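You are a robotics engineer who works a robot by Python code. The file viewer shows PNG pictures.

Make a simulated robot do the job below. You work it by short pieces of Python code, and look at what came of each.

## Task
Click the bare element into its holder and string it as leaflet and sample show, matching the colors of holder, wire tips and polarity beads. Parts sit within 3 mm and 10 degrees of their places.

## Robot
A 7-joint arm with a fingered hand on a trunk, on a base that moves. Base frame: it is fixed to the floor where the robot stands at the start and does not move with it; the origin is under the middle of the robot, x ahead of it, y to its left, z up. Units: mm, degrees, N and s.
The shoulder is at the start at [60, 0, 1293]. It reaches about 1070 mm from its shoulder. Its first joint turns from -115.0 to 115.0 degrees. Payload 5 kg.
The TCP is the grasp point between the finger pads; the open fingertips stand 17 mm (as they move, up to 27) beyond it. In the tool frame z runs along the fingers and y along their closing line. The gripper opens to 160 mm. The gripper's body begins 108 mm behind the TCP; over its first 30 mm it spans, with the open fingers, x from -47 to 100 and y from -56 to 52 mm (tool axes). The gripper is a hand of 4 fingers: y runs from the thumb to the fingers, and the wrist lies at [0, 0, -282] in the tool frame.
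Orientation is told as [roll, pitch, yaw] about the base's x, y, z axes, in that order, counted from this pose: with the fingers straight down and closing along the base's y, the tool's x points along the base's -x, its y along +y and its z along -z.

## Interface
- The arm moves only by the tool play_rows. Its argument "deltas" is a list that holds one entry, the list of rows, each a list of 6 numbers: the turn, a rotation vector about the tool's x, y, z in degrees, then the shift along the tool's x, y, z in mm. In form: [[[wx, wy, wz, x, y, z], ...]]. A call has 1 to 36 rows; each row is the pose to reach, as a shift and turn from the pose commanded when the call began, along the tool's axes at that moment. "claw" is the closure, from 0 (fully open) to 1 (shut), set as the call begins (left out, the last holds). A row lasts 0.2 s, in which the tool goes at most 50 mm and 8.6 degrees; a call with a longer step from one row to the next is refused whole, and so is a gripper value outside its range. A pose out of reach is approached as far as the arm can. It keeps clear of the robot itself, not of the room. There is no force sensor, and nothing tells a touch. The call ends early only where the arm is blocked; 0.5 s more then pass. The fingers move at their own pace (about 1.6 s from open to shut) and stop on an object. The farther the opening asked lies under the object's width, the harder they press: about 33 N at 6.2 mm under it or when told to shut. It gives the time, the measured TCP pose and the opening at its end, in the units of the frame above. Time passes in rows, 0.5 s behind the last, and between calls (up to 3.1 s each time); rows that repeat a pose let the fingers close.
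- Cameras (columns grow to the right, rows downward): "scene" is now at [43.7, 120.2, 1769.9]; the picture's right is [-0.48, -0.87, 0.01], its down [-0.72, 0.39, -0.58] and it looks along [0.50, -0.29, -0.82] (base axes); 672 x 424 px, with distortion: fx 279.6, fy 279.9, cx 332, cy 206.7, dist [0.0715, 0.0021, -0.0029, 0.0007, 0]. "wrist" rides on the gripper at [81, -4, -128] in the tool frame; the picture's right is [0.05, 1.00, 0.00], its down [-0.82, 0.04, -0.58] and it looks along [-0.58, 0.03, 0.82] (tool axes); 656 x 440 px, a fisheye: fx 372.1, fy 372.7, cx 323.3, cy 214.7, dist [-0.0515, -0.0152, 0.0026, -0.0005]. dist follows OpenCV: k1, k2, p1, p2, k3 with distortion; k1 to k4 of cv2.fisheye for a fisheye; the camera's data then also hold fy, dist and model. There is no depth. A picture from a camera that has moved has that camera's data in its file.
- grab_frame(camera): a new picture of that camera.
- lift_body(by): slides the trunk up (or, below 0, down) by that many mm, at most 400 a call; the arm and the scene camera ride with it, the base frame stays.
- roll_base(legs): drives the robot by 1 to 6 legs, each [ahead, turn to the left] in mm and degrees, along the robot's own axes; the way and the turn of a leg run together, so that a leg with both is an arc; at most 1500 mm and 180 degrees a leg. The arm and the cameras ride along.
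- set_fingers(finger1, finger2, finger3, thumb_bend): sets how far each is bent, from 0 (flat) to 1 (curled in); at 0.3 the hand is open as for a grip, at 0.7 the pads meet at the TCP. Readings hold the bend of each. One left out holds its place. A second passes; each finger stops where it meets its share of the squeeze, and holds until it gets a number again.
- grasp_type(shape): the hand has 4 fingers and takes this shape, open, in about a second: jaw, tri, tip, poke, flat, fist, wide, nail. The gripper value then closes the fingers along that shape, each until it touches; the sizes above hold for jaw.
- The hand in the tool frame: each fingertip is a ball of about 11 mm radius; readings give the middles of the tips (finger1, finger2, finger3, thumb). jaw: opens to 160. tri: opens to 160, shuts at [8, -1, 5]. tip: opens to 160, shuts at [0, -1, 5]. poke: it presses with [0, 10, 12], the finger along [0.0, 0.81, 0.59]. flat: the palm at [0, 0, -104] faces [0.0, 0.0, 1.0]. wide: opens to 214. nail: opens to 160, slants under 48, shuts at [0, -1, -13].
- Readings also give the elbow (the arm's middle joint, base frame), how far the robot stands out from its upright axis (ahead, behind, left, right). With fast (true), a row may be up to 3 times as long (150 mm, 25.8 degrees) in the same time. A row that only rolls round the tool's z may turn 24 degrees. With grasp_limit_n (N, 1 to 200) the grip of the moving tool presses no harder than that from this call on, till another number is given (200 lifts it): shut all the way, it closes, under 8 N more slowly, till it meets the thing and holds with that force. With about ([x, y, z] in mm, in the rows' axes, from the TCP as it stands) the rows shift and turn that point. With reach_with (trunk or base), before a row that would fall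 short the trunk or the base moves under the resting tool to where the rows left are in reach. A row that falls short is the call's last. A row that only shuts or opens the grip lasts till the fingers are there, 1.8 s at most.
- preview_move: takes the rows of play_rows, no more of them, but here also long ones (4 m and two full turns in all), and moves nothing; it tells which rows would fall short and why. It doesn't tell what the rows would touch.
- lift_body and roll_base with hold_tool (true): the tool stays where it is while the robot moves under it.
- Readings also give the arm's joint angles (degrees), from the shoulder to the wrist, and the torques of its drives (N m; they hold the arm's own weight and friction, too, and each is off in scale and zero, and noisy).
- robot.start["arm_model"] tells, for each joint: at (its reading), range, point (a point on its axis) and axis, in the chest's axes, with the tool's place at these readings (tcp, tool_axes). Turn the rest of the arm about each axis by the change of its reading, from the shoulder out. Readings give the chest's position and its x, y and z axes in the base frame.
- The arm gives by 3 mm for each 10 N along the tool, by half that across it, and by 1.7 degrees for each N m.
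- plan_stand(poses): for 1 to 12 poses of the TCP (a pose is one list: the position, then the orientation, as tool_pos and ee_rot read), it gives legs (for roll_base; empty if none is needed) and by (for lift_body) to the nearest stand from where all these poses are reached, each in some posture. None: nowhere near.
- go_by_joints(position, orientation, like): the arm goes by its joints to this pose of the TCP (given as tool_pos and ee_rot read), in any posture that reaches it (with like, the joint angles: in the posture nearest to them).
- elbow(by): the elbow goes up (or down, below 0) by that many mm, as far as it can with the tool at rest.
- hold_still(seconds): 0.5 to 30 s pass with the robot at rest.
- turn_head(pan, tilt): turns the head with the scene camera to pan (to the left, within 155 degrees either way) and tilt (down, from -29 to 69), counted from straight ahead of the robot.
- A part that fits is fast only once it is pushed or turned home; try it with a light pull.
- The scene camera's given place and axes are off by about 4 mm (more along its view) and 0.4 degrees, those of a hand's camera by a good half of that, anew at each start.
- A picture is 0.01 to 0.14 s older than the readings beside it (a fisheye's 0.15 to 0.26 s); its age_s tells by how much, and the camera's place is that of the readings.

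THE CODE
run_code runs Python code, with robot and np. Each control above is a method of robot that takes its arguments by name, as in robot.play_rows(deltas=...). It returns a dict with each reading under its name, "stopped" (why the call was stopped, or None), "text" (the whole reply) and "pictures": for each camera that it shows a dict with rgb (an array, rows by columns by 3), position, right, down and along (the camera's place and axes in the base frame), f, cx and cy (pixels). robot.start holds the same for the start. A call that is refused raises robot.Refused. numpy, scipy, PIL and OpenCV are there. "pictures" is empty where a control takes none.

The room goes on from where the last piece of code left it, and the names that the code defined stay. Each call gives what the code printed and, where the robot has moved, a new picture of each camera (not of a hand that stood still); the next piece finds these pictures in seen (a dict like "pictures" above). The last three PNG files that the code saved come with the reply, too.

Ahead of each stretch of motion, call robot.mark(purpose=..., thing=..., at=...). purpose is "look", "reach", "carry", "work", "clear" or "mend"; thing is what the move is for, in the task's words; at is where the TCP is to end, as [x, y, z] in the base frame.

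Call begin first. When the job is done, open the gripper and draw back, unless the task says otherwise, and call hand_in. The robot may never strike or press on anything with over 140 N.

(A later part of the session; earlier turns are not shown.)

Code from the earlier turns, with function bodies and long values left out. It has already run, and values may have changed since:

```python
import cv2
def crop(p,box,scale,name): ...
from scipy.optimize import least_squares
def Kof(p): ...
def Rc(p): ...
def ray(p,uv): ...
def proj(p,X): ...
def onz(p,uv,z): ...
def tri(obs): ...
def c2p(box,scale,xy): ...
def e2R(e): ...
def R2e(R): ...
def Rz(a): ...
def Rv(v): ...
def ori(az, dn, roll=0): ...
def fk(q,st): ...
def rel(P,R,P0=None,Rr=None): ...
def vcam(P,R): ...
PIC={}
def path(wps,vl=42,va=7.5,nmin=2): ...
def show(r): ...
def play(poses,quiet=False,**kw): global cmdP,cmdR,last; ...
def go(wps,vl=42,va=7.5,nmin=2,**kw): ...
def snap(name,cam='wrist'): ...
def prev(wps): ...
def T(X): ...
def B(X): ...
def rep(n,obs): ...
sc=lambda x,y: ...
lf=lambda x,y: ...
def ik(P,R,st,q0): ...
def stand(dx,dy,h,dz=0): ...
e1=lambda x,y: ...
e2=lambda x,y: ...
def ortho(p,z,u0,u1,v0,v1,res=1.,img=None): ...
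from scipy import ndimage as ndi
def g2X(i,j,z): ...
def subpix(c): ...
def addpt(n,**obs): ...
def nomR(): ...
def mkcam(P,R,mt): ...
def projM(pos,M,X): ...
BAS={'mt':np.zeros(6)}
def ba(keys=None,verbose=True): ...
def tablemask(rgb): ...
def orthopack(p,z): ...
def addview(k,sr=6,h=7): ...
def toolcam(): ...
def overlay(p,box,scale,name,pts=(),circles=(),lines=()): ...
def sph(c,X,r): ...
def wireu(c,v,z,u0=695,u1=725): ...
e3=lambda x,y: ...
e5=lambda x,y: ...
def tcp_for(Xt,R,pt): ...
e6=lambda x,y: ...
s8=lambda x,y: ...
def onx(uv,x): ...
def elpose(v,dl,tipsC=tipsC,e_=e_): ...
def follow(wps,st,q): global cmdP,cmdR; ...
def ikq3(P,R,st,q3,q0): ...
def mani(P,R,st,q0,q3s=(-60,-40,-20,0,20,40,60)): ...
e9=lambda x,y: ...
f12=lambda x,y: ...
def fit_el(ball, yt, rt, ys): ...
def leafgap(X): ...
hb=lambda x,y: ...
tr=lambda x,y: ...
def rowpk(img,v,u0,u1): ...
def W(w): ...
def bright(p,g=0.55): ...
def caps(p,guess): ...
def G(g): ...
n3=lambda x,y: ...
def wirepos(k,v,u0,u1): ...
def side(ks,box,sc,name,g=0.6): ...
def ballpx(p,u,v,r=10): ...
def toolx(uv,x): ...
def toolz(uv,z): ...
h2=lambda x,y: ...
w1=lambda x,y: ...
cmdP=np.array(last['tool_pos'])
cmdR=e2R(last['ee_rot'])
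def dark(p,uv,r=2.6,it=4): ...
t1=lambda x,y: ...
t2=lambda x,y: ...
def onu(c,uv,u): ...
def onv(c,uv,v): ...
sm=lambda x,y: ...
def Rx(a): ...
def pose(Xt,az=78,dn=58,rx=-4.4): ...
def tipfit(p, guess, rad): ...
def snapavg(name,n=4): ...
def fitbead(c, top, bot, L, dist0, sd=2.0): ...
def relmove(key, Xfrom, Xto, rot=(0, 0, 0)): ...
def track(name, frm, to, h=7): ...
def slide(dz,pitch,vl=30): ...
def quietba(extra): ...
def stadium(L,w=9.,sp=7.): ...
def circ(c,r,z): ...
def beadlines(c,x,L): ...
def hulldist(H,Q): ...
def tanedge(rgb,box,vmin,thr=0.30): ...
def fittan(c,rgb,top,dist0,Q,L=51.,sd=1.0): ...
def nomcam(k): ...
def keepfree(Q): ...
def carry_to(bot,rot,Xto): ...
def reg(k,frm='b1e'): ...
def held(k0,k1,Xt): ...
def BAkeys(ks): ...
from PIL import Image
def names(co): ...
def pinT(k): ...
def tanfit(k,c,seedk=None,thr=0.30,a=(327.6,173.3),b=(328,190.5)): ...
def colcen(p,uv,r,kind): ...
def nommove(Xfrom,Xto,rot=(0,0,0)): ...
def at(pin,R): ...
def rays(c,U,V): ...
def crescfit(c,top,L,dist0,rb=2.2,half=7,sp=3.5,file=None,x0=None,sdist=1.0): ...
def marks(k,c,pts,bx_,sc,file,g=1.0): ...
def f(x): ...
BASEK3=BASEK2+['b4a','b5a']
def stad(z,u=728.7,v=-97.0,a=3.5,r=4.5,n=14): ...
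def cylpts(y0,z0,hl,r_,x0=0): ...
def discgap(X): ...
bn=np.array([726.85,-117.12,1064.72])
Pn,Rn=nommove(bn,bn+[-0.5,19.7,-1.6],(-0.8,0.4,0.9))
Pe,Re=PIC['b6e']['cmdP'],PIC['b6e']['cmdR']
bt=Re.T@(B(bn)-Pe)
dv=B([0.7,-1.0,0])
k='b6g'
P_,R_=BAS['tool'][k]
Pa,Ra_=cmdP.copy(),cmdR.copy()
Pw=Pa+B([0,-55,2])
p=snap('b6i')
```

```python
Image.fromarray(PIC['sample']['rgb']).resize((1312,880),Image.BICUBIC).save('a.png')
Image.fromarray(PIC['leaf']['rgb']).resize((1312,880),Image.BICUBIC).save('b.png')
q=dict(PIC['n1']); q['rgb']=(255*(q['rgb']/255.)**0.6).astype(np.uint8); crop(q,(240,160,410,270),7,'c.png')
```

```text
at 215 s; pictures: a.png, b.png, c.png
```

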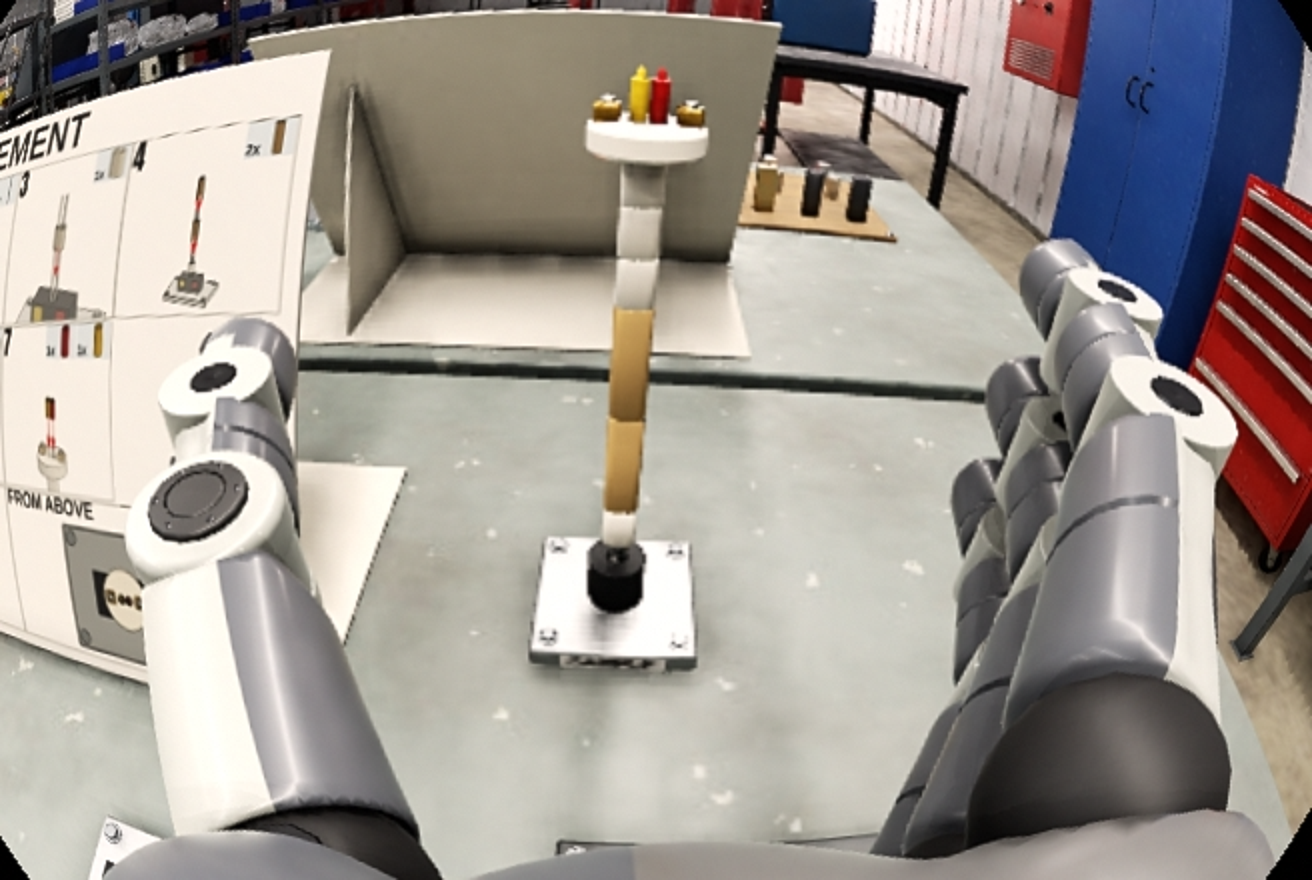

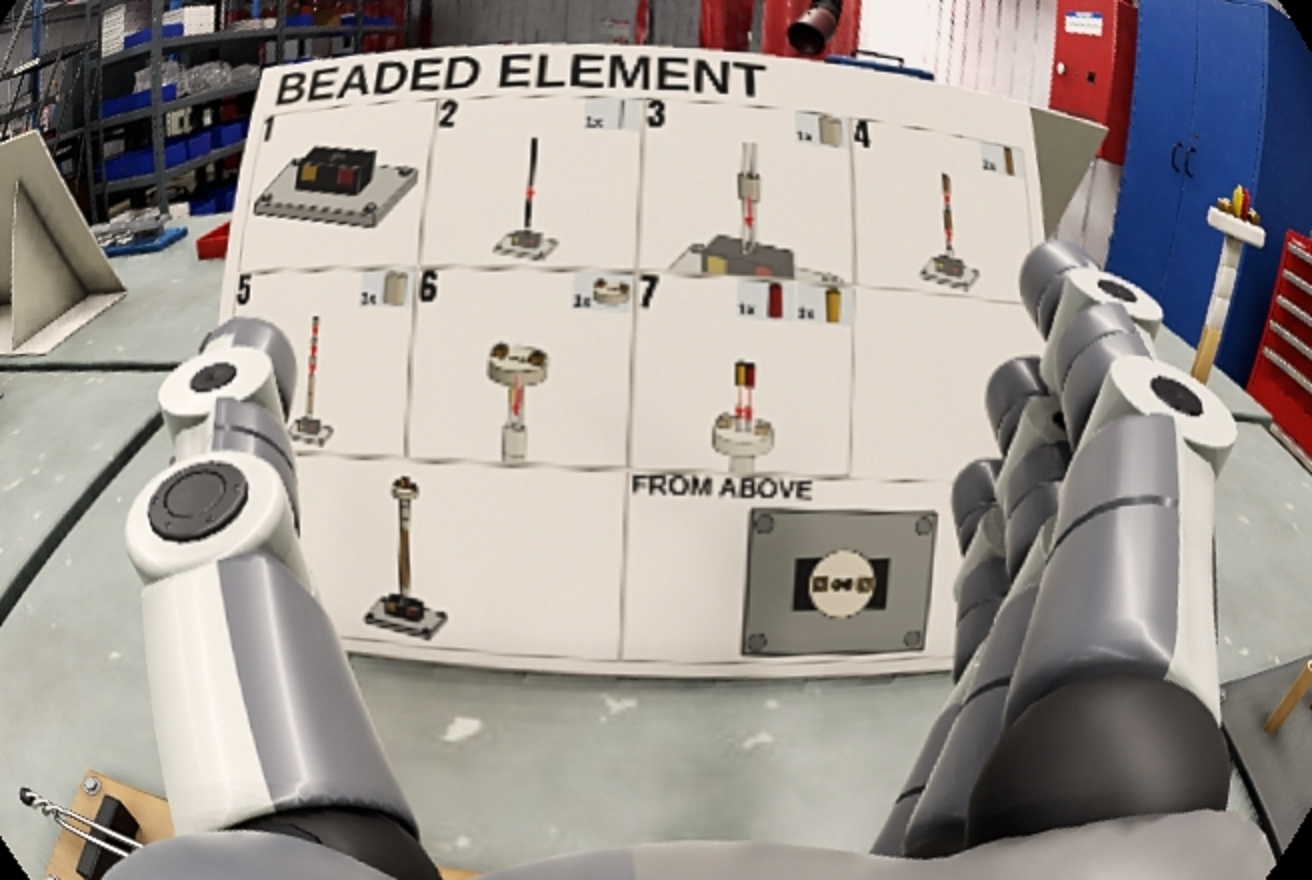

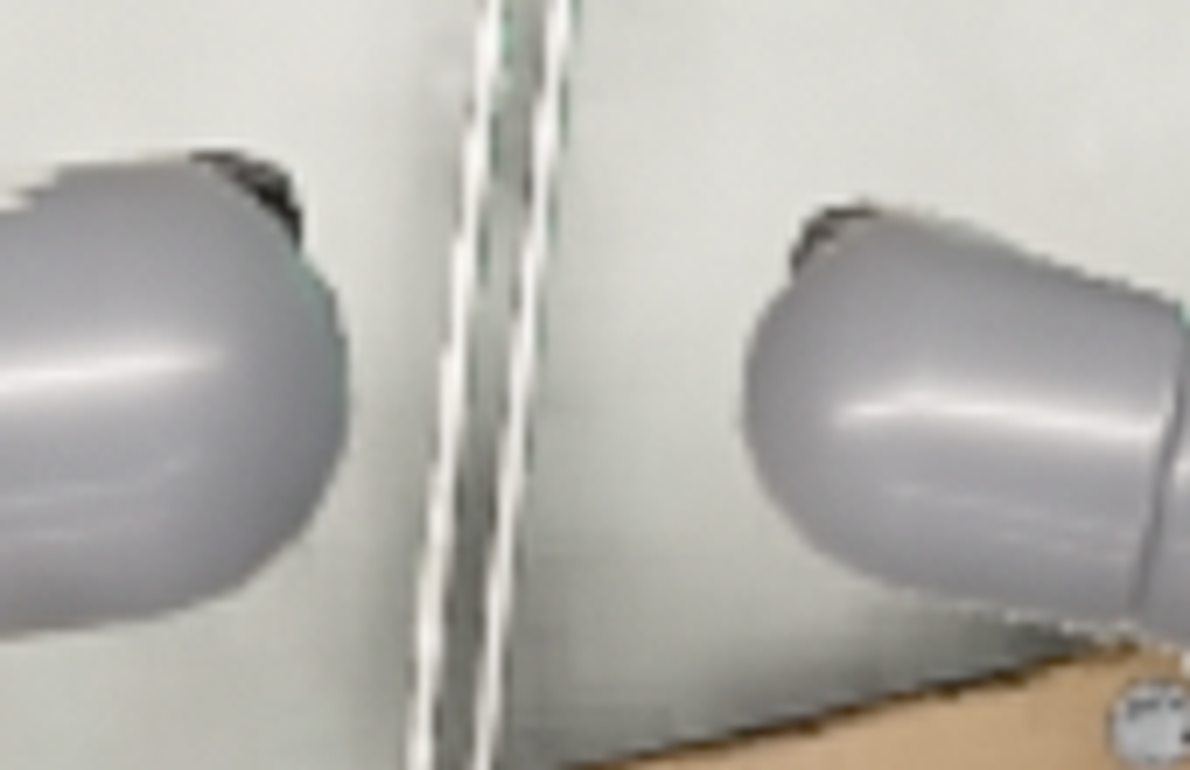

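```python
tcam=toolcam(); bq=(240,160,410,270)
def tz(uv,z): d=ray(tcam,uv); return tcam['position']+d*(z-tcam['position'][2])/d[2]
for nm,q_,zs in (('thumb nail tip',(302,225),(-2,1)),('thumb nail side',(225,150),(-2,1)),('thumb ball front',(350,392),(-14.3,)),('finger nail tip',(791,268),(-2,1)),('finger nail side',(860,204),(-2,1)),('finger ball front',(745,395),(-12.3,))):
    print(nm,[tz(c2p(bq,7,q_),z) for z in zs])
ba(BASEK3,verbose=False)
# disc outline fit: top circle and bottom circle
obs={'b3a':((150,90,330,380),4,[(306,978),(350,876),(455,836),(560,885),(596,985),(555,1085),(470,1121),(345,1078)],[]),
     'b4a':((280,260,440,430),5,[(416,745),(450,672),(520,618),(610,598),(700,612),(746,690),(715,775)],[(402,712),(440,630),(510,578),(590,556),(680,578)]),
     'b5a':((340,150,540,400),4,[(192,815),(215,730),(280,655),(350,632),(230,915),(300,945)],[(170,785),(200,695),(270,635),(360,615)])}
def f(x):
    out=[]; th=np.linspace(0,2*np.pi,1500)
    for k,(b_,sc,tp_,bt_) in obs.items():
        for L_,z in ((tp_,x[3]),(bt_,x[4])):
            C=proj(BAS['cam'][k],B(np.c_[x[0]+x[2]*np.cos(th),x[1]+x[2]*np.sin(th),np.full(1500,z)]))
            m_=C.mean(0)
            for q_ in L_:
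                uv=c2p(b_,sc,q_); i=np.linalg.norm(C-uv,axis=1).argmin(); t_=C[(i+3)%1499]-C[i-3]; t_/=np.linalg.norm(t_); out.append(np.cross(np.r_[t_,0],np.r_[uv-C[i],0])[2])
    return np.array(out)
o=least_squares(f,[738.3,-417.8,21,818,806],diff_step=1e-4); print(o.x,o.fun.round(1))
```

```text
thumb nail tip [array([  2.53, -15.87,  -2.  ]), array([  0.65, -16.15,   1.  ])]
thumb nail side [array([  7.26, -20.16,  -2.  ]), array([  5.49, -20.55,   1.  ])]
thumb ball front [array([ -0.09, -12.25, -14.3 ])]
finger nail tip [array([ 1.02, 11.97, -2.  ]), array([-0.89, 12.36,  1.  ])]
finger nail side [array([ 5.49, 15.46, -2.  ]), array([ 3.69, 15.94,  1.  ])]
finger ball front [array([ -0.66,   8.93, -12.3 ])]
mount [-0.06 -0.14  0.54 -0.2  -0.07  0.01] +- [0.61 0.37 0.56 0.06 0.04 0.05] zt 799.01 +- 0.9
[ 738.78 -417.97   21.43  817.53  808.  ] [-0.  -0.3  0.7  0.7 -0.5  0.3  0.3  1.2  0.1  0.4  0.4 -0.8 -0.  -0.1 -0.  -0.1 -0.1  0.   0.3  0.1 -0.6 -0.2  0.8 -0.5 -0.2 -0.7 -0.   0.3 -0.4
 -0.6]
at 215 s; pictures: none, as the robot has not moved
```

```python
Rd=ori(78-10.6,90); Rt=ori(76,90)
Pd=B([738.8,-418.0,810.8])
for P_,R_ in ((Pd,Rd),(B([729,-97,1075]),Rt),(B([729,-97,1035]),Rt),(B([686,-507,815]),Rt),(B([772,-513,815]),Rt)):
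    r=robot.preview_move(deltas=[[[float(v) for v in rel(P_,R_)]]]); print(r['text'][:200].replace('\n',' | '), {k_:v for k_,v in r.items() if k_ not in('text','pictures')})
```

```text
every row is in reach | fingertips at the last pose, as now bent (base frame): [[764.0, -583.0, 826.0], [658.0, -571.0, 805.0], [740.0, -638.0, 826.0], [614.0, -553.0, 807.0]] {'stopped': None, 'every row is in reach': '', 'fingertips at the last pose, as now bent (base frame)': [[764.0, -583.0, 826.0], [658.0, -571.0, 805.0], [740.0, -638.0, 826.0], [614.0, -553.0, 807.0]]}
every row is in reach | fingertips at the last pose, as now bent (base frame): [[823.0, -247.0, 1091.0], [715.0, -252.0, 1070.0], [807.0, -305.0, 1091.0], [670.0, -240.0, 1071.0]] {'stopped': None, 'every row is in reach': '', 'fingertips at the last pose, as now bent (base frame)': [[823.0, -247.0, 1091.0], [715.0, -252.0, 1070.0], [807.0, -305.0, 1091.0], [670.0, -240.0, 1071.0]]}
every row is in reach | fingertips at the last pose, as now bent (base frame): [[823.0, -247.0, 1051.0], [715.0, -252.0, 1030.0], [807.0, -305.0, 1051.0], [670.0, -240.0, 1032.0]] {'stopped': None, 'every row is in reach': '', 'fingertips at the last pose, as now bent (base frame)': [[823.0, -247.0, 1051.0], [715.0, -252.0, 1030.0], [807.0, -305.0, 1051.0], [670.0, -240.0, 1032.0]]}
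every row is in reach | fingertips at the last pose, as now bent (base frame): [[696.0, -640.0, 831.0], [589.0, -644.0, 809.0], [680.0, -698.0, 831.0], [543.0, -632.0, 811.0]] {'stopped': None, 'every row is in reach': '', 'fingertips at the last pose, as now bent (base frame)': [[696.0, -640.0, 831.0], [589.0, -644.0, 809.0], [680.0, -698.0, 831.0], [543.0, -632.0, 811.0]]}
every row is in reach | fingertips at the last pose, as now bent (base frame): [[779.0, -663.0, 831.0], [672.0, -667.0, 809.0], [763.0, -721.0, 831.0], [626.0, -656.0, 811.0]] {'stopped': None, 'every row is in reach': '', 'fingertips at the last pose, as now bent (base frame)': [[779.0, -663.0, 831.0], [672.0, -667.0, 809.0], [763.0, -721.0, 831.0], [626.0, -656.0, 811.0]]}
at 215 s; pictures: scene, wrist
```

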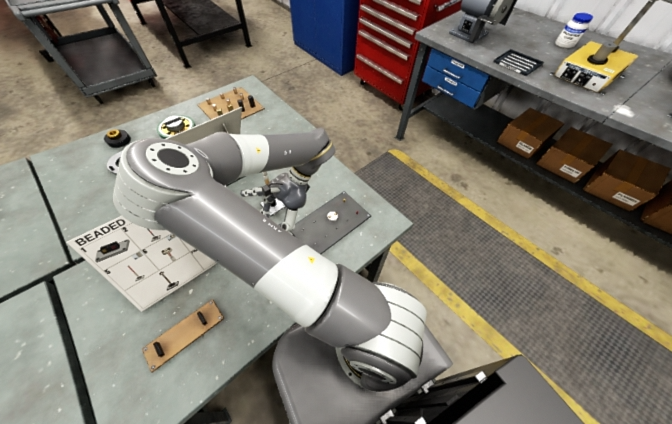

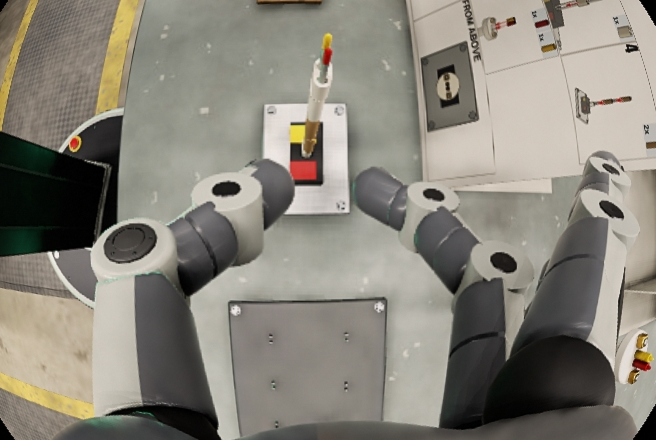

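```python
NP=np.array([0,-1.2,0.])
def atn(X,R,off=np.array([1.5,0,0.5])): return (B(np.array(X,float))-R@NP-off,R)
Pq,_=atn([738.8,-418.0,816],Rd)
robot.mark(purpose="reach",thing="terminal disc",at=[float(x) for x in Pq])
r=robot.grasp_type(shape='nail'); print(r['grip_width'],r['fingertips'])
ps=path([atn([737,-365,895],ori(70,82)),atn([738.8,-417,846],Rd)],vl=42)[:-1]+[atn([738.8,-418,z_],Rd) for z_ in (838,826,818,816)]
play(ps,claw=W(46))
p=snapavg('d1'); crop(p,(200,120,450,300),4,'a.png')
```

```text
160.2 [[30.1, 124.9, -14.4], [-0.5, 89.1, 6.8], [-29.7, 123.2, -15.1], [0.4, -87.7, 5.8]]
t 218.4 stop None pos [636.4, -561.9, 815.8] rot [0.1, 0.2, -112.5] w 47.1 q [-29.8, 99.0, -72.4, 99.1, -50.8, -88.3, 132.3]
  cmd [ 635.36 -562.93  815.5 ] [   0.     0.  -112.6] err [1.04 1.03 0.3 ] roterr [ 0.15 -0.17  0.1 ]
  tips [[29.7, 121.2, -10.8], [-0.5, 32.7, -11.7], [-30.0, 125.3, -15.1], [-0.3, -37.0, -12.4]] bend [0.04, 0.63, 0.01, 0.47] tq [1.15, -21.8, -12.39, 1.02, 0.1, -0.34, -0.17]
at 218 s; pictures: scene, wrist, a.png
```

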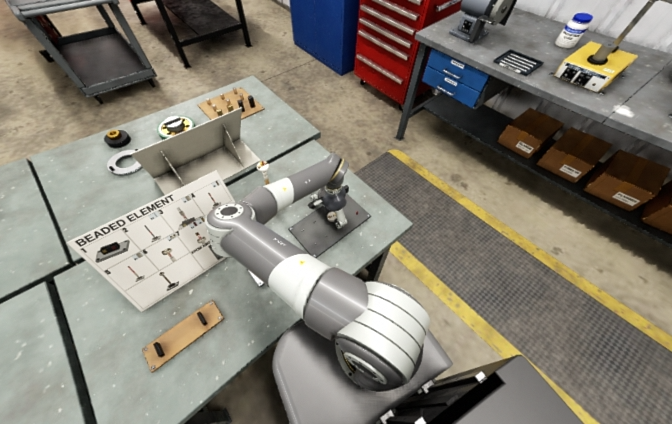

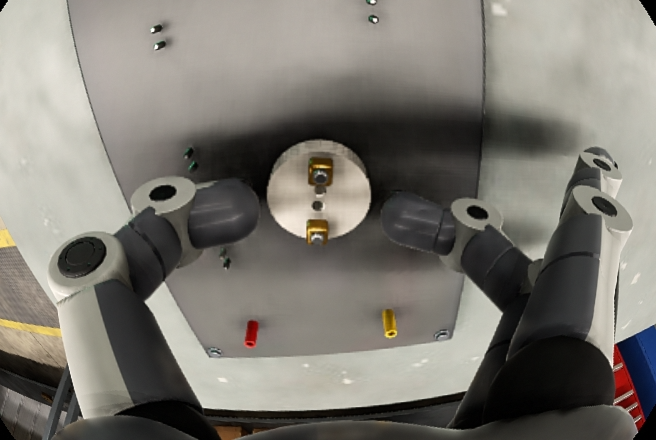

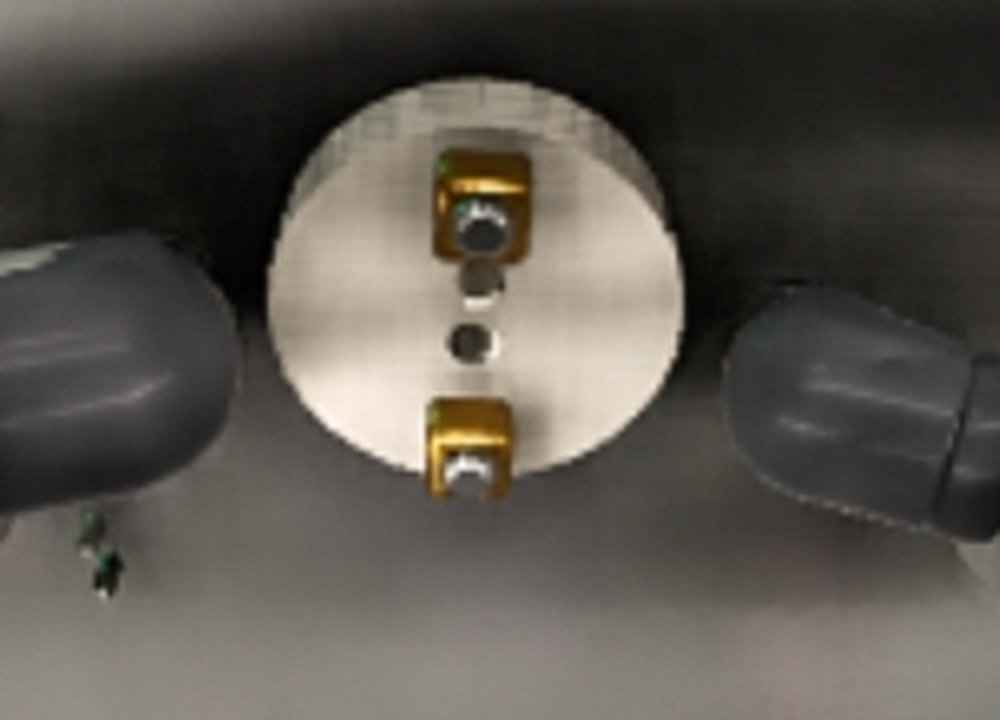

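```python
def edgepts(p,ctr,angs,r0,r1,img=None):
    g=(p['rgb'] if img is None else img).astype(float).mean(2); out=[]
    for a in np.radians(angs):
        rr=np.arange(r0,r1,0.1); w=ndi.map_coordinates(g,[ctr[1]+rr*np.sin(a),ctr[0]+rr*np.cos(a)],order=3)
        d=ndi.gaussian_filter1d(w,5,order=1); i=np.abs(d).argmax(); out.append(ctr+rr[i]*np.array([np.cos(a),np.sin(a)]))
    return np.array(out)
def discmodel(x,r=21.3,th=9.8,n=720):
    # x: top centre and rotation vector in tool axes (disc z = tool z, pointing down)
    a=np.linspace(0,2*np.pi,n,endpoint=False); Rr=Rv(x[3:6]); C=np.c_[r*np.cos(a),r*np.sin(a),np.zeros(n)]
    return x[:3]+C@Rr.T, x[:3]+(C+[0,0,th])@Rr.T, x[:3]+np.array([[3.5,0,0],[-3.5,0,0],[14.2,0,-8.4],[-14.2,0,-8.4],[0,0,th]])@Rr.T
def discfit(Q,scr,x0,r=21.3,th=9.8,prior=None):
    tcam=toolcam()
    def f(x):
        A,Bb,F=discmodel(x,r,th); H=np.vstack([proj(tcam,A),proj(tcam,Bb)]); d=hulldist(H,Q)/0.5
        out=[d/np.sqrt(np.sqrt(1+d**2))*0.6,(proj(tcam,F[2:4])-np.array(scr)).ravel()/0.5]
        if prior is not None: out.append(x[3:5]/prior)
        return np.concatenate(out)
    o=least_squares(f,x0,diff_step=None,x_scale=[1,1,1,1,1,1]); sd=np.sqrt(np.diag(np.linalg.inv(o.jac.T@o.jac))); print('disc',o.x,'sd',sd,'rms',np.sqrt(np.mean(o.fun**2)).round(2),'scr',o.fun[len(Q):len(Q)+4].round(1)); return o.x
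def discdraw(p,x,Q,bq,sc,file):
    crop(p,bq,sc,file); im=np.array(Image.open(file).convert('RGB')).copy(); A,Bb,F=discmodel(x); tcam=toolcam()
    for L_,col in ((proj(tcam,A[::12]),(255,0,0)),(proj(tcam,Bb[::12]),(0,0,255)),(proj(tcam,F),(255,0,255)),(Q,(0,255,0))):
        for q in L_: cv2.circle(im,tuple(int(v) for v in (q+.5-np.array(bq[:2]))*sc),2,col,-1)
    Image.fromarray(im).save(file)
k='d1'; p=PIC[k]; bq=(200,120,450,300)
Q=edgepts(p,np.array([319.,190.]),list(range(-180,64,6))+list(range(120,180,6)),46,56)
scr=[c2p(bq,4,(482,232)),c2p(bq,4,(467,480))]
xd=discfit(Q,scr,np.array([0,-1,-1.5,0,0,0.]),prior=0.3); discdraw(p,xd,Q,(255,125,385,260),7,'a.png')
crop(p,(195,295,465,370),5,'b.png')
```

```text
disc [-0.57 -1.66 -0.44  0.   -0.02  0.32] sd [0.22 0.07 0.36 0.26 0.26 0.55] rms 0.52 scr [-0.   0.2  0.1 -2.1]
at 218 s; pictures: a.png, b.png
```

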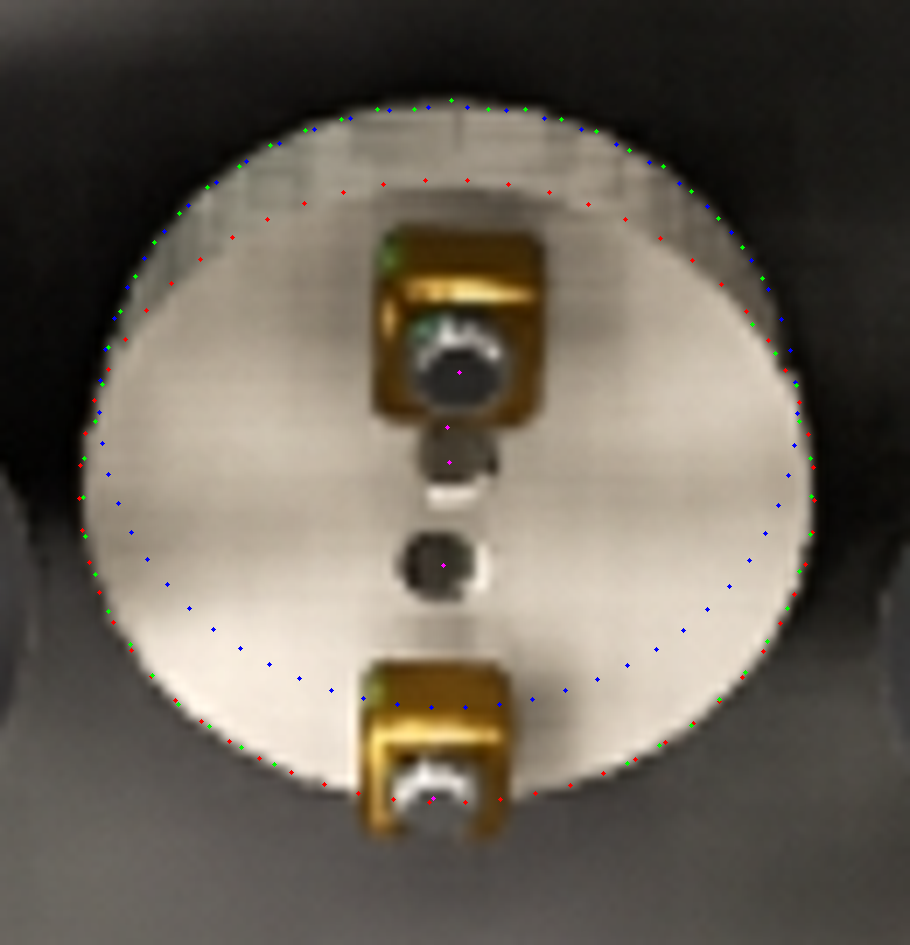

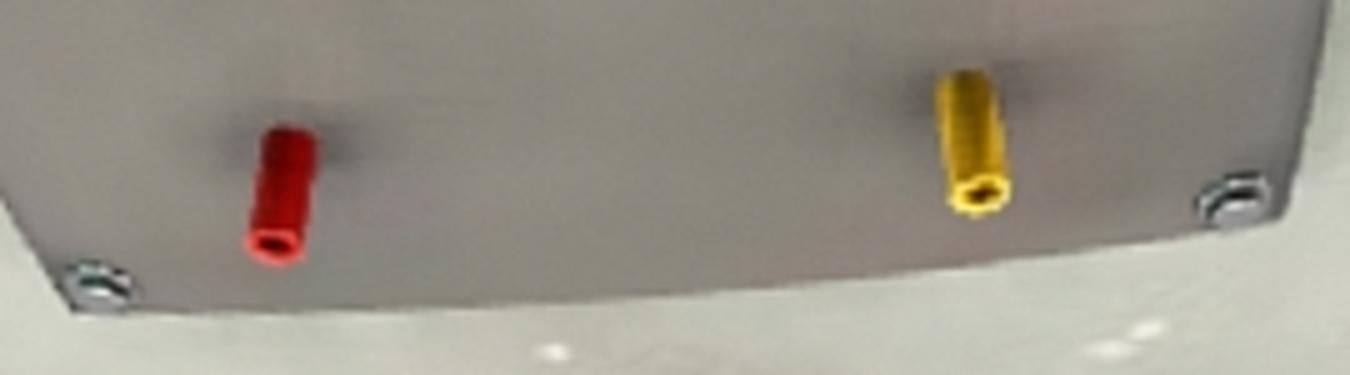

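```python
Pg=cmdP+cmdR@np.array([-0.5,-0.5,4.9]); Rg=cmdR.copy()
robot.mark(purpose="reach",thing="terminal disc",at=[float(x) for x in Pg])
play([(Pg+[0,0,1.5],Rg),(Pg,Rg)],quiet=True)
play([(Pg,Rg)],claw=1.0,grasp_limit_n=5)
p=snap('d2'); crop(p,(220,130,420,280),5,'a.png')
```

```text
t 220.5 stop None pos [635.6, -563.3, 812.1] rot [0.2, 0.1, -112.5] w 35.3 q [-29.6, 99.3, -72.1, 98.8, -50.6, -87.8, 132.0]
  cmd [ 634.7 -563.2  810.6] [   0.     0.  -112.6] err [ 0.9 -0.1  1.5] roterr [ 0.02 -0.22  0.1 ]
  tips [[29.9, 114.3, -6.4], [0.5, 27.0, -12.9], [-30.0, 113.8, -6.0], [-0.5, -32.0, -14.4]] bend [0.1, 0.67, 0.11, 0.5] tq [2.56, -21.37, -10.59, 1.47, -0.28, -0.66, -0.08]
at 221 s; pictures: scene, wrist, a.png
```

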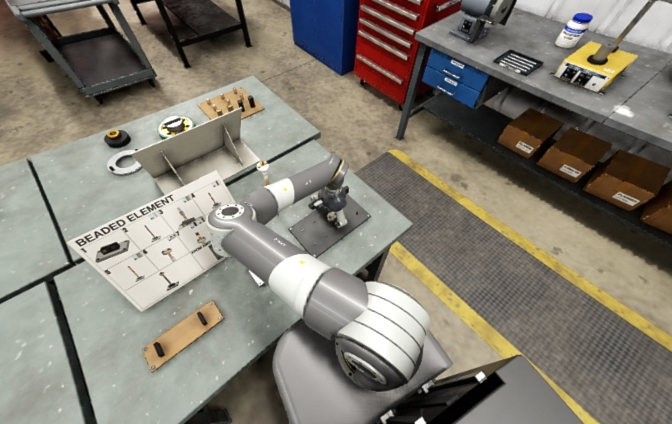

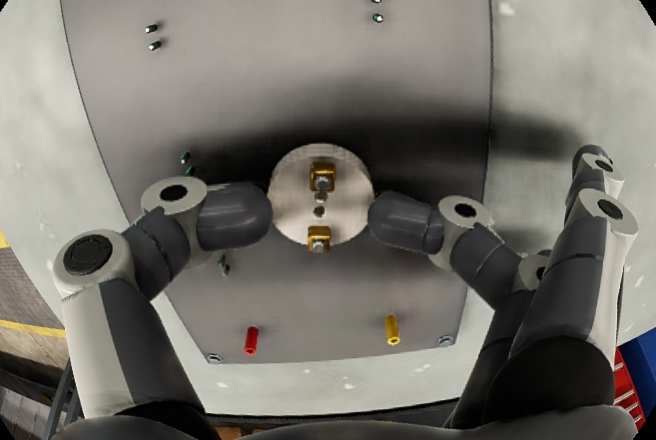

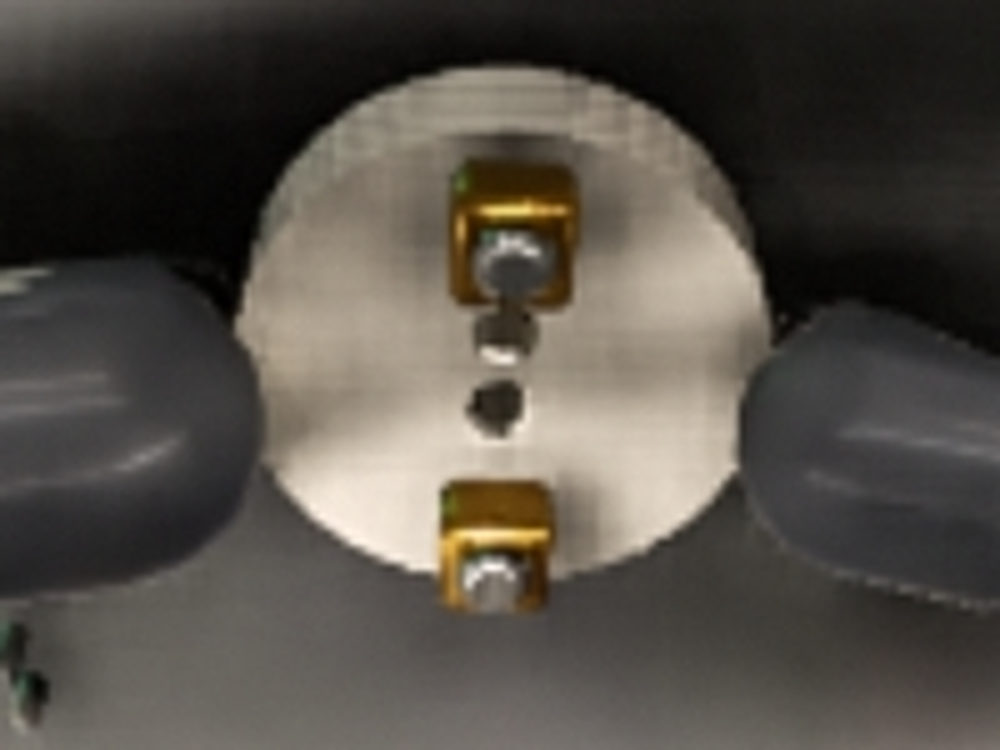

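```python
Pa,Ra_=cmdP.copy(),cmdR.copy()
robot.mark(purpose="carry",thing="terminal disc",at=[float(x) for x in B([729,-97,1070])])
play([(Pa+[0,0,d],Ra_) for d in (4,11,19,26)])
p=snap('d3'); crop(p,(220,130,420,280),5,'a.png')
def dfit(k,x0,file=None,angs=list(range(-168,-8,5))+list(range(32,70,5))+list(range(116,156,5)),prior=None):
    p=PIC[k]; tcam=toolcam(); A,Bb,F=discmodel(x0); H=np.vstack([proj(tcam,A),proj(tcam,Bb)]); ctr=(H.max(0)+H.min(0))/2
    Q=[]
    for a in angs:
        d=np.array([np.cos(np.radians(a)),np.sin(np.radians(a))]); rel_=H-ctr; nr=np.linalg.norm(rel_,axis=1); r_=nr[(rel_@d)/nr>np.cos(np.radians(0.7))].max()
        Q.append(edgepts(p,ctr,[a],r_-4,r_+4)[0])
    return np.array(Q),proj(tcam,F[2:4])
for k,scr in (('d2',[(515,265),(495,587)]),):
    Q,s0=dfit(k,np.array([0,-1.2,-4.5,0,0,0.])); x2=discfit(Q,[c2p((220,130),5,q) for q in scr],xd,prior=0.3)
```

```text
t 221.8 stop None pos [635.2, -563.6, 837.7] rot [0.2, 0.1, -112.5] w 32.5 q [-30.2, 97.2, -73.9, 100.7, -51.8, -90.0, 132.4]
  cmd [ 634.7 -563.2  836.6] [   0.     0.  -112.6] err [ 0.5 -0.4  1.1] roterr [ 0.02 -0.22  0.1 ]
  tips [[29.1, 101.1, 0.8], [0.0, 27.2, -11.3], [-30.5, 99.8, 2.2], [0.4, -29.7, -14.1]] bend [0.22, 0.67, 0.23, 0.51] tq [3.1, -20.67, -11.27, 0.62, -0.16, -0.61, -0.06]
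disc [ 0.69 -0.91 -6.48  0.12 -0.16  0.22] sd [0.22 0.08 0.37 0.26 0.26 0.53] rms 0.57 scr [-0.5  1.1 -0.4 -2.3]
at 222 s; pictures: scene, wrist, a.png
```

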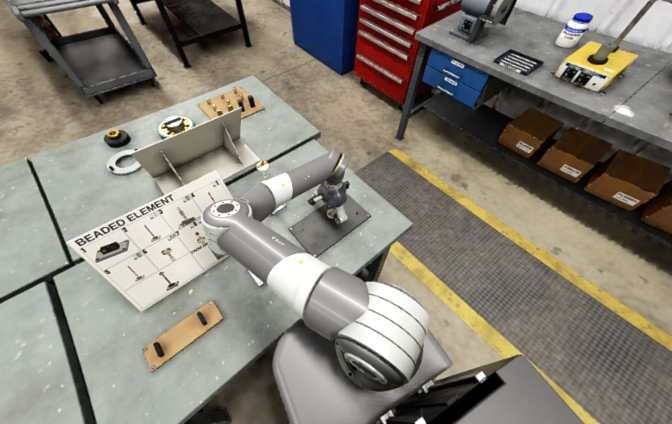

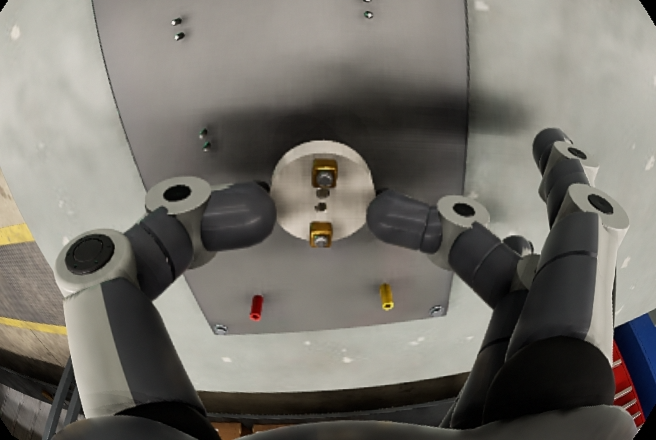

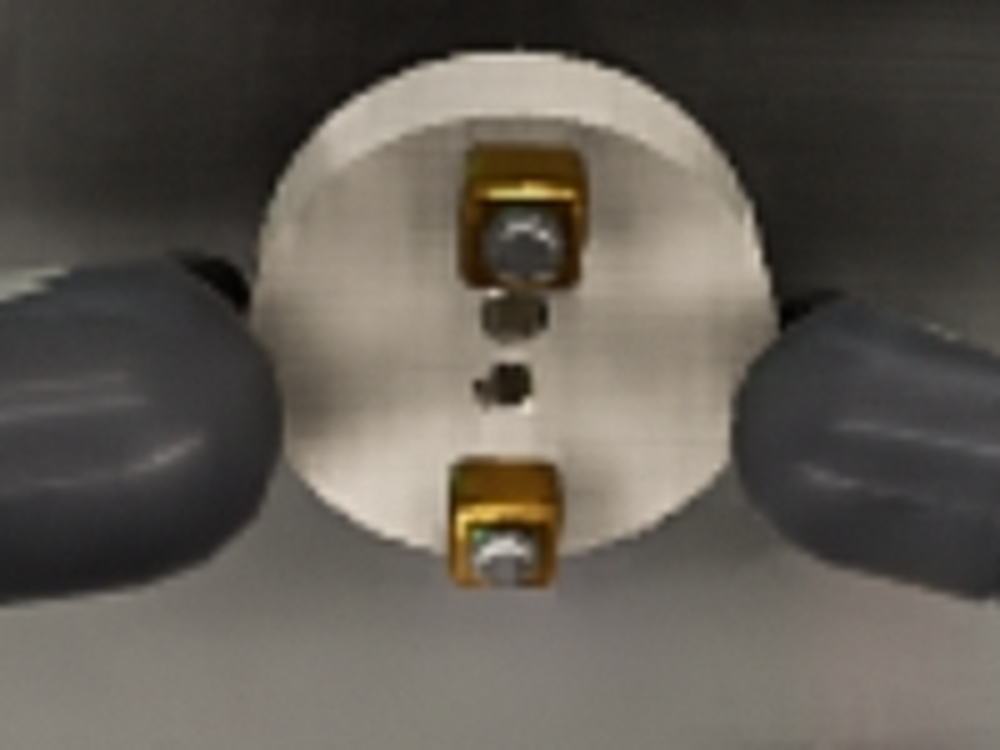

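```python
def discfit2(k,x0,scr,prior=None,file=None,angs=None):
    # outline plus the near top edge
    p=PIC[k]; tcam=toolcam(); Q,_=dfit(k,x0) if angs is None else dfit(k,x0,angs=angs)
    A,Bb,F=discmodel(x0); uv=proj(tcam,A); ctr=uv.mean(0); E=[]
    for a in list(range(-140,-108,5))+list(range(-68,-36,5)):
        d=np.array([np.cos(np.radians(a)),np.sin(np.radians(a))]); rel_=uv-ctr; nr=np.linalg.norm(rel_,axis=1); E.append(edgepts(p,ctr,[a],nr[((rel_@d)/nr).argmax()]-3.5,nr[((rel_@d)/nr).argmax()]+3.5)[0])
    E=np.array(E)
    def f(x):
        A,Bb,F=discmodel(x,DR,DT); a_=proj(tcam,A); d=np.r_[hulldist(np.vstack([a_,proj(tcam,Bb)]),Q),hulldist(a_,E)*0.6]/0.5
        out=[d/np.sqrt(np.sqrt(1+d**2))*0.6,((proj(tcam,F[2:4])-np.array(scr)-SB)/0.5).ravel()]
        if prior is not None: out.append(x[3:5]/prior)
        return np.concatenate(out)
    o=least_squares(f,x0); sd=np.sqrt(np.diag(np.linalg.inv(o.jac.T@o.jac))); print(k,'disc',o.x,'bottom',discmodel(o.x,DR,DT)[2][4],'sd',sd,'rms',np.sqrt(np.mean(o.fun**2)).round(2),'scr',o.fun[len(Q)+len(E):len(Q)+len(E)+4].round(1))
    if file: discdraw(p,o.x,np.vstack([Q,E]),(255,125,385,260),7,file)
    return o.x
DR,DT=21.3,10.3; SB=np.array([[0,0],[0,-1.0]])
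x1=discfit2('d1',xd,[c2p((200,120),4,(482,232)),c2p((200,120),4,(467,480))])
x2=discfit2('d2',x2,[c2p((220,130),5,q) for q in [(515,265),(495,587)]])
x3=discfit2('d3',np.array([0.7,-0.2,-3.5,0,0,0.]),[c2p((220,130),5,q) for q in [(524,246),(503,562)]],file='a.png')
```

```text
d1 disc [-0.97 -1.65  0.17 -0.06 -0.28  0.37] bottom [-1.02 -1.64 10.47] sd [0.21 0.08 0.38 0.52 0.51 0.55] rms 0.37 scr [-0.1  0.1 -0.  -0.4]
d2 disc [ 0.17 -0.89 -5.67  0.75 -0.93  0.24] bottom [ 0.   -1.03  4.63] sd [0.21 0.08 0.36 0.5  0.49 0.53] rms 0.43 scr [ 0.   0.3  0.  -0.7]
d3 disc [ 0.14 -0.32 -2.68  1.17 -0.28  0.3 ] bottom [ 0.09 -0.53  7.62] sd [0.21 0.08 0.37 0.52 0.5  0.54] rms 0.45 scr [-0.   0.6  0.  -0.2]
at 222 s; pictures: a.png
```

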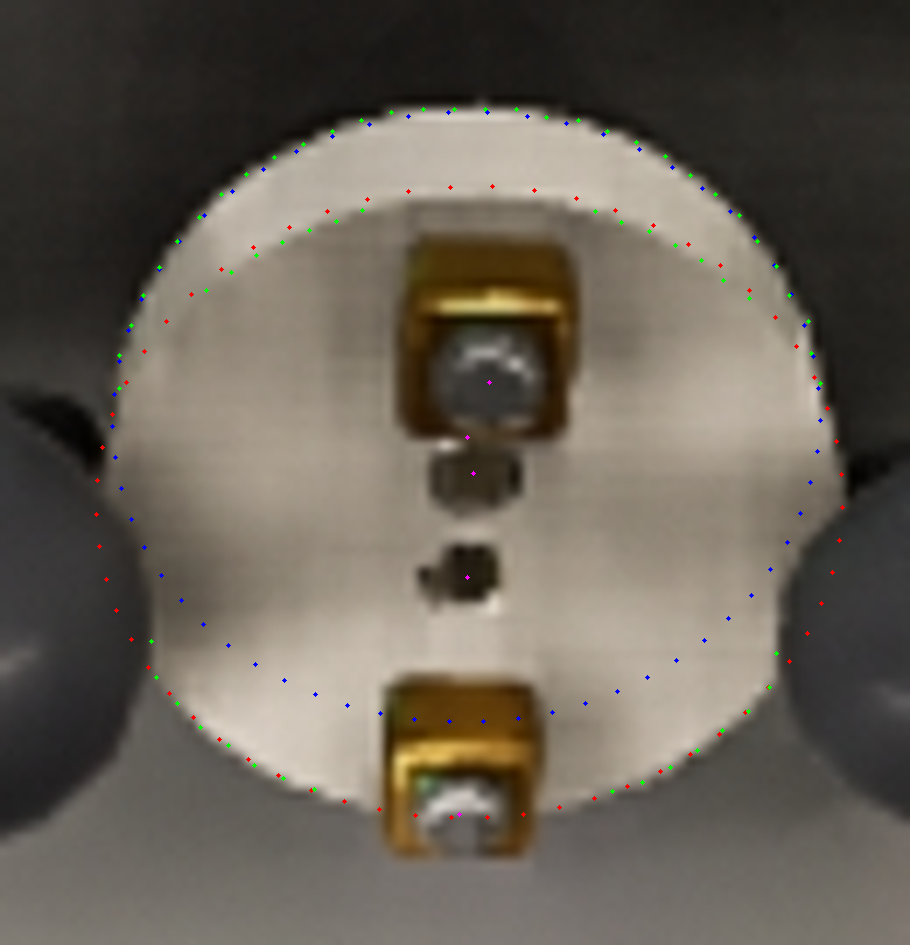

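```python
r=robot.hold_still(seconds=1.0); last=r; print(r['time_s'],r['grip_width'],r['fingertips'])
p=snap('d4'); crop(p,(220,130,420,280),5,'a.png')
def shift(k1,k2,bq=(300,155,345,250)):
    a=PIC[k1]['rgb'].astype(np.float32).mean(2).astype(np.float32); b=PIC[k2]['rgb'].astype(np.float32).mean(2).astype(np.float32)
    m=subpix(cv2.matchTemplate(b[bq[1]-8:bq[3]+8,bq[0]-8:bq[2]+8],a[bq[1]:bq[3],bq[0]:bq[2]],cv2.TM_CCOEFF_NORMED)); return np.array([m[1]-8,m[0]-8]),m[2]
print(shift('d3','d4'),shift('d2','d3'))
s_=shift('d3','d4')[0]
x4=discfit2('d4',x3,[c2p((220,130),5,q)+s_ for q in [(524,246),(503,562)]])
```

```text
222.8 32.4 [[29.1, 101.1, 0.8], [0.0, 27.2, -11.3], [-30.5, 99.8, 2.2], [0.4, -29.7, -14.1]]
(array([ 0.41, -0.31]), np.float32(0.93445116)) (array([ 1.61, -3.73]), np.float32(0.86096853))
d4 disc [ 0.07 -0.2  -2.35  1.59 -0.23  0.26] bottom [ 0.03 -0.49  7.94] sd [0.21 0.08 0.38 0.53 0.5  0.54] rms 0.51 scr [ 0.   0.7  0.1 -0.4]
at 223 s; pictures: scene, wrist, a.png
```

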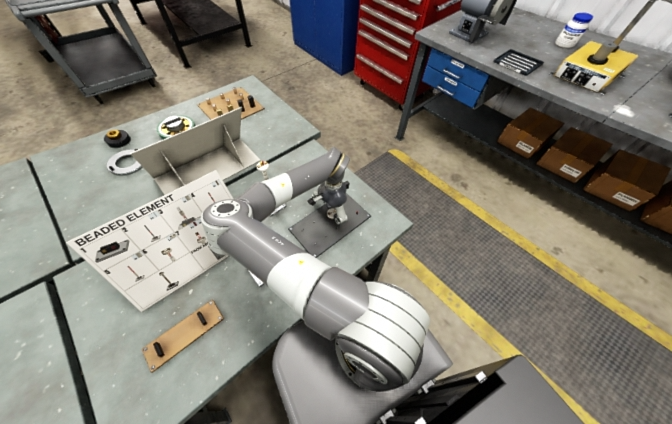

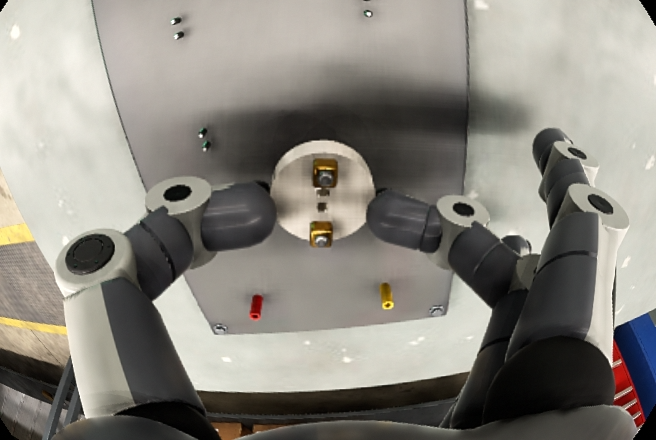

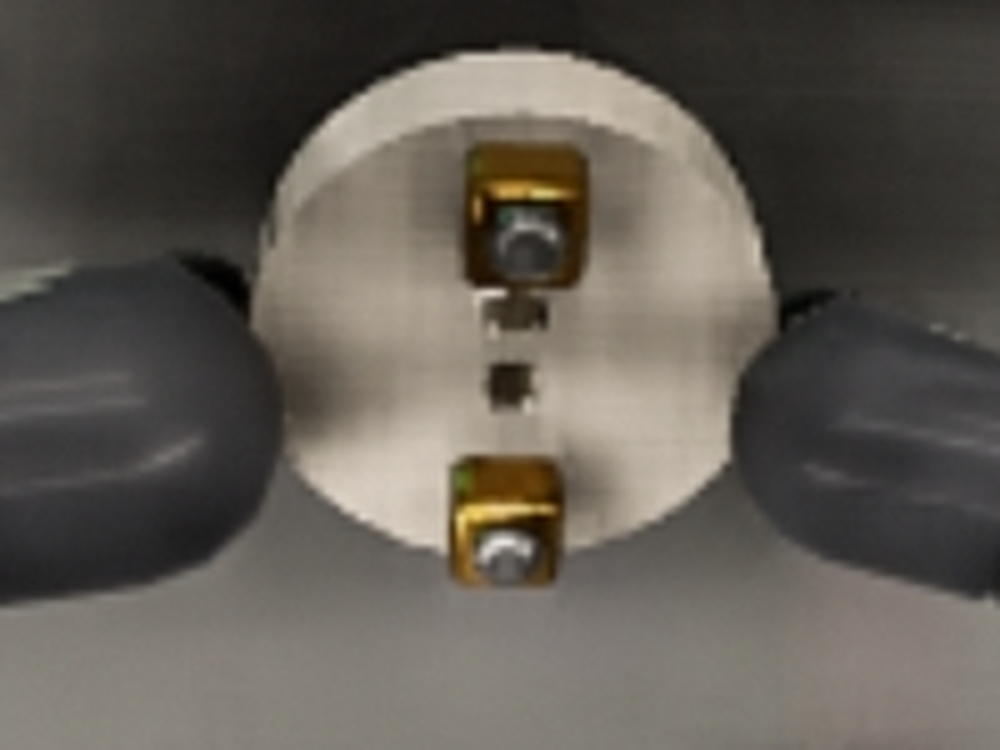

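```python
r=robot.hold_still(seconds=1.5); last=r; print(r['time_s'],r['grip_width'],r['fingertips'])
p=snap('d5'); crop(p,(220,130,420,280),5,'a.png')
print(shift('d4','d5'),shift('d3','d5'))
s_=shift('d3','d5')[0]
x5=discfit2('d5',x4,[c2p((220,130),5,q)+s_ for q in [(524,246),(503,562)]])
```

```text
224.3 32.4 [[29.1, 101.1, 0.8], [0.0, 27.2, -11.3], [-30.5, 99.8, 2.2], [0.4, -29.7, -14.1]]
(array([-0.15,  0.02]), np.float32(0.9624711)) (array([ 0.23, -0.28]), np.float32(0.934292))
d5 disc [ 0.08 -0.26 -2.36  1.58 -0.25  0.27] bottom [ 0.04 -0.54  7.93] sd [0.21 0.08 0.37 0.51 0.5  0.54] rms 0.45 scr [ 0.1  0.6  0.2 -0.4]
at 224 s; pictures: scene, wrist, a.png
```

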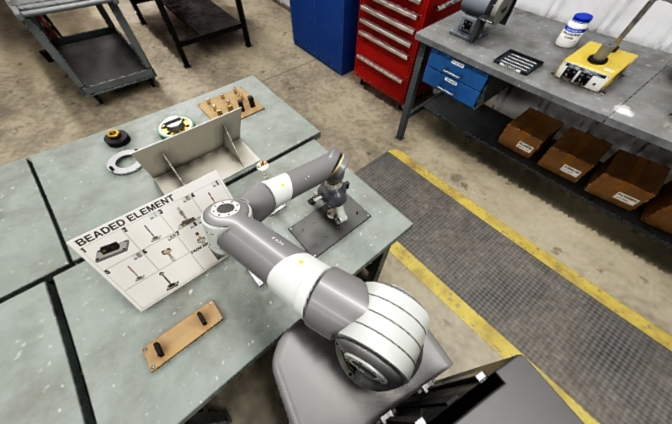

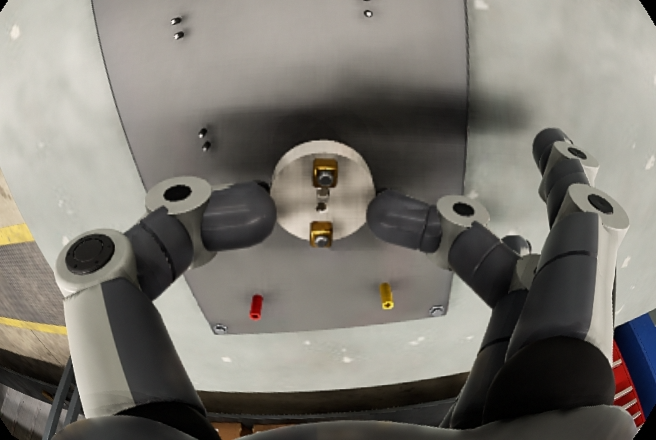

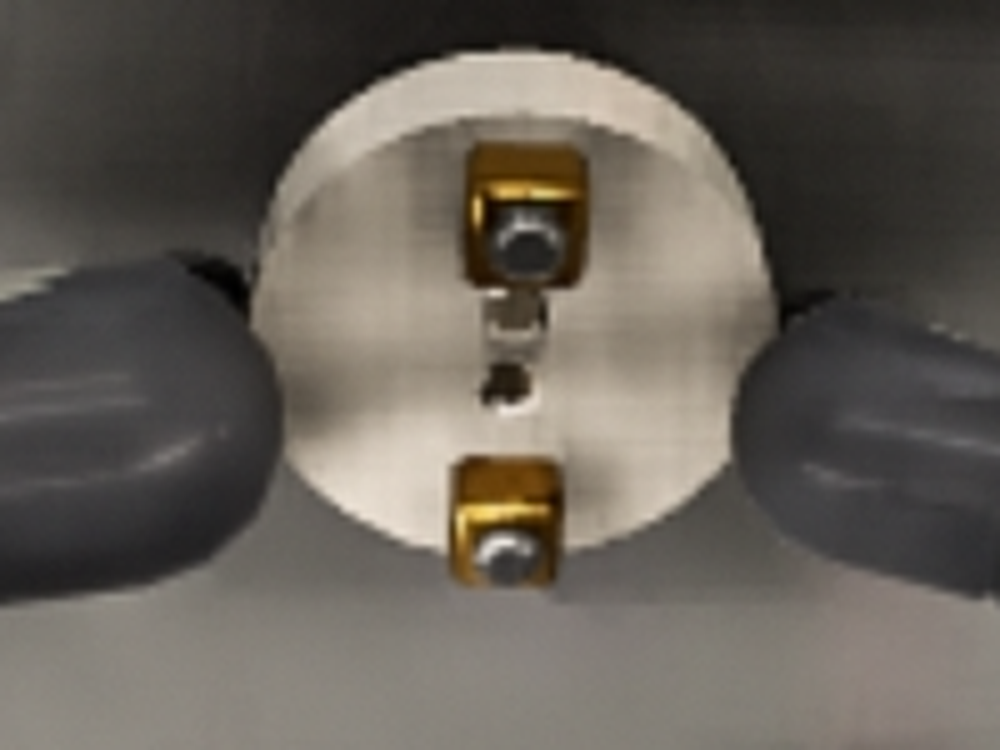

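```python
db_=discmodel(x5,DR,DT)[2][4]; Rt=ori(76.5,90)@Rx(-1.2)
def atd(X,R=None,off=np.array([1.5,0,0.3])): R=Rt if R is None else R; return (B(np.array(X,float))-R@db_-off,R)
TIP=np.array([728.8,-97.1,1059.0])
Pc,_=atd(TIP+[0,-23,9])
robot.mark(purpose="carry",thing="terminal disc",at=[float(x) for x in Pc])
go([atd([732,-215,1030],ori(74,90)@Rx(-1.0)),(Pc,Rt)],vl=34)
k='d6'; p=snapavg(k); crop(p,(235,80,405,270),5,'a.png'); print(shift('d5','d6'))
```

```text
t 227.6 stop None pos [687.5, -271.6, 1074.9] rot [1.4, 0.1, -103.6] w 32.4 q [-73.9, 76.1, -93.1, 122.9, -69.5, -102.0, 152.8]
  cmd [ 686.76 -269.13 1075.64] [   1.2    0.  -103.5] err [ 0.74 -2.47 -0.74] roterr [ 0.05 -0.22 -0.1 ]
  tips [[29.1, 101.1, 0.8], [0.0, 27.2, -11.3], [-30.5, 99.8, 2.2], [0.4, -29.7, -14.1]] bend [0.22, 0.67, 0.23, 0.51] tq [2.3, -17.1, -10.76, -3.34, 0.08, -0.57, -0.08]
(array([0.15, 0.08]), np.float32(0.85185033))
at 228 s; pictures: scene, wrist, a.png
```

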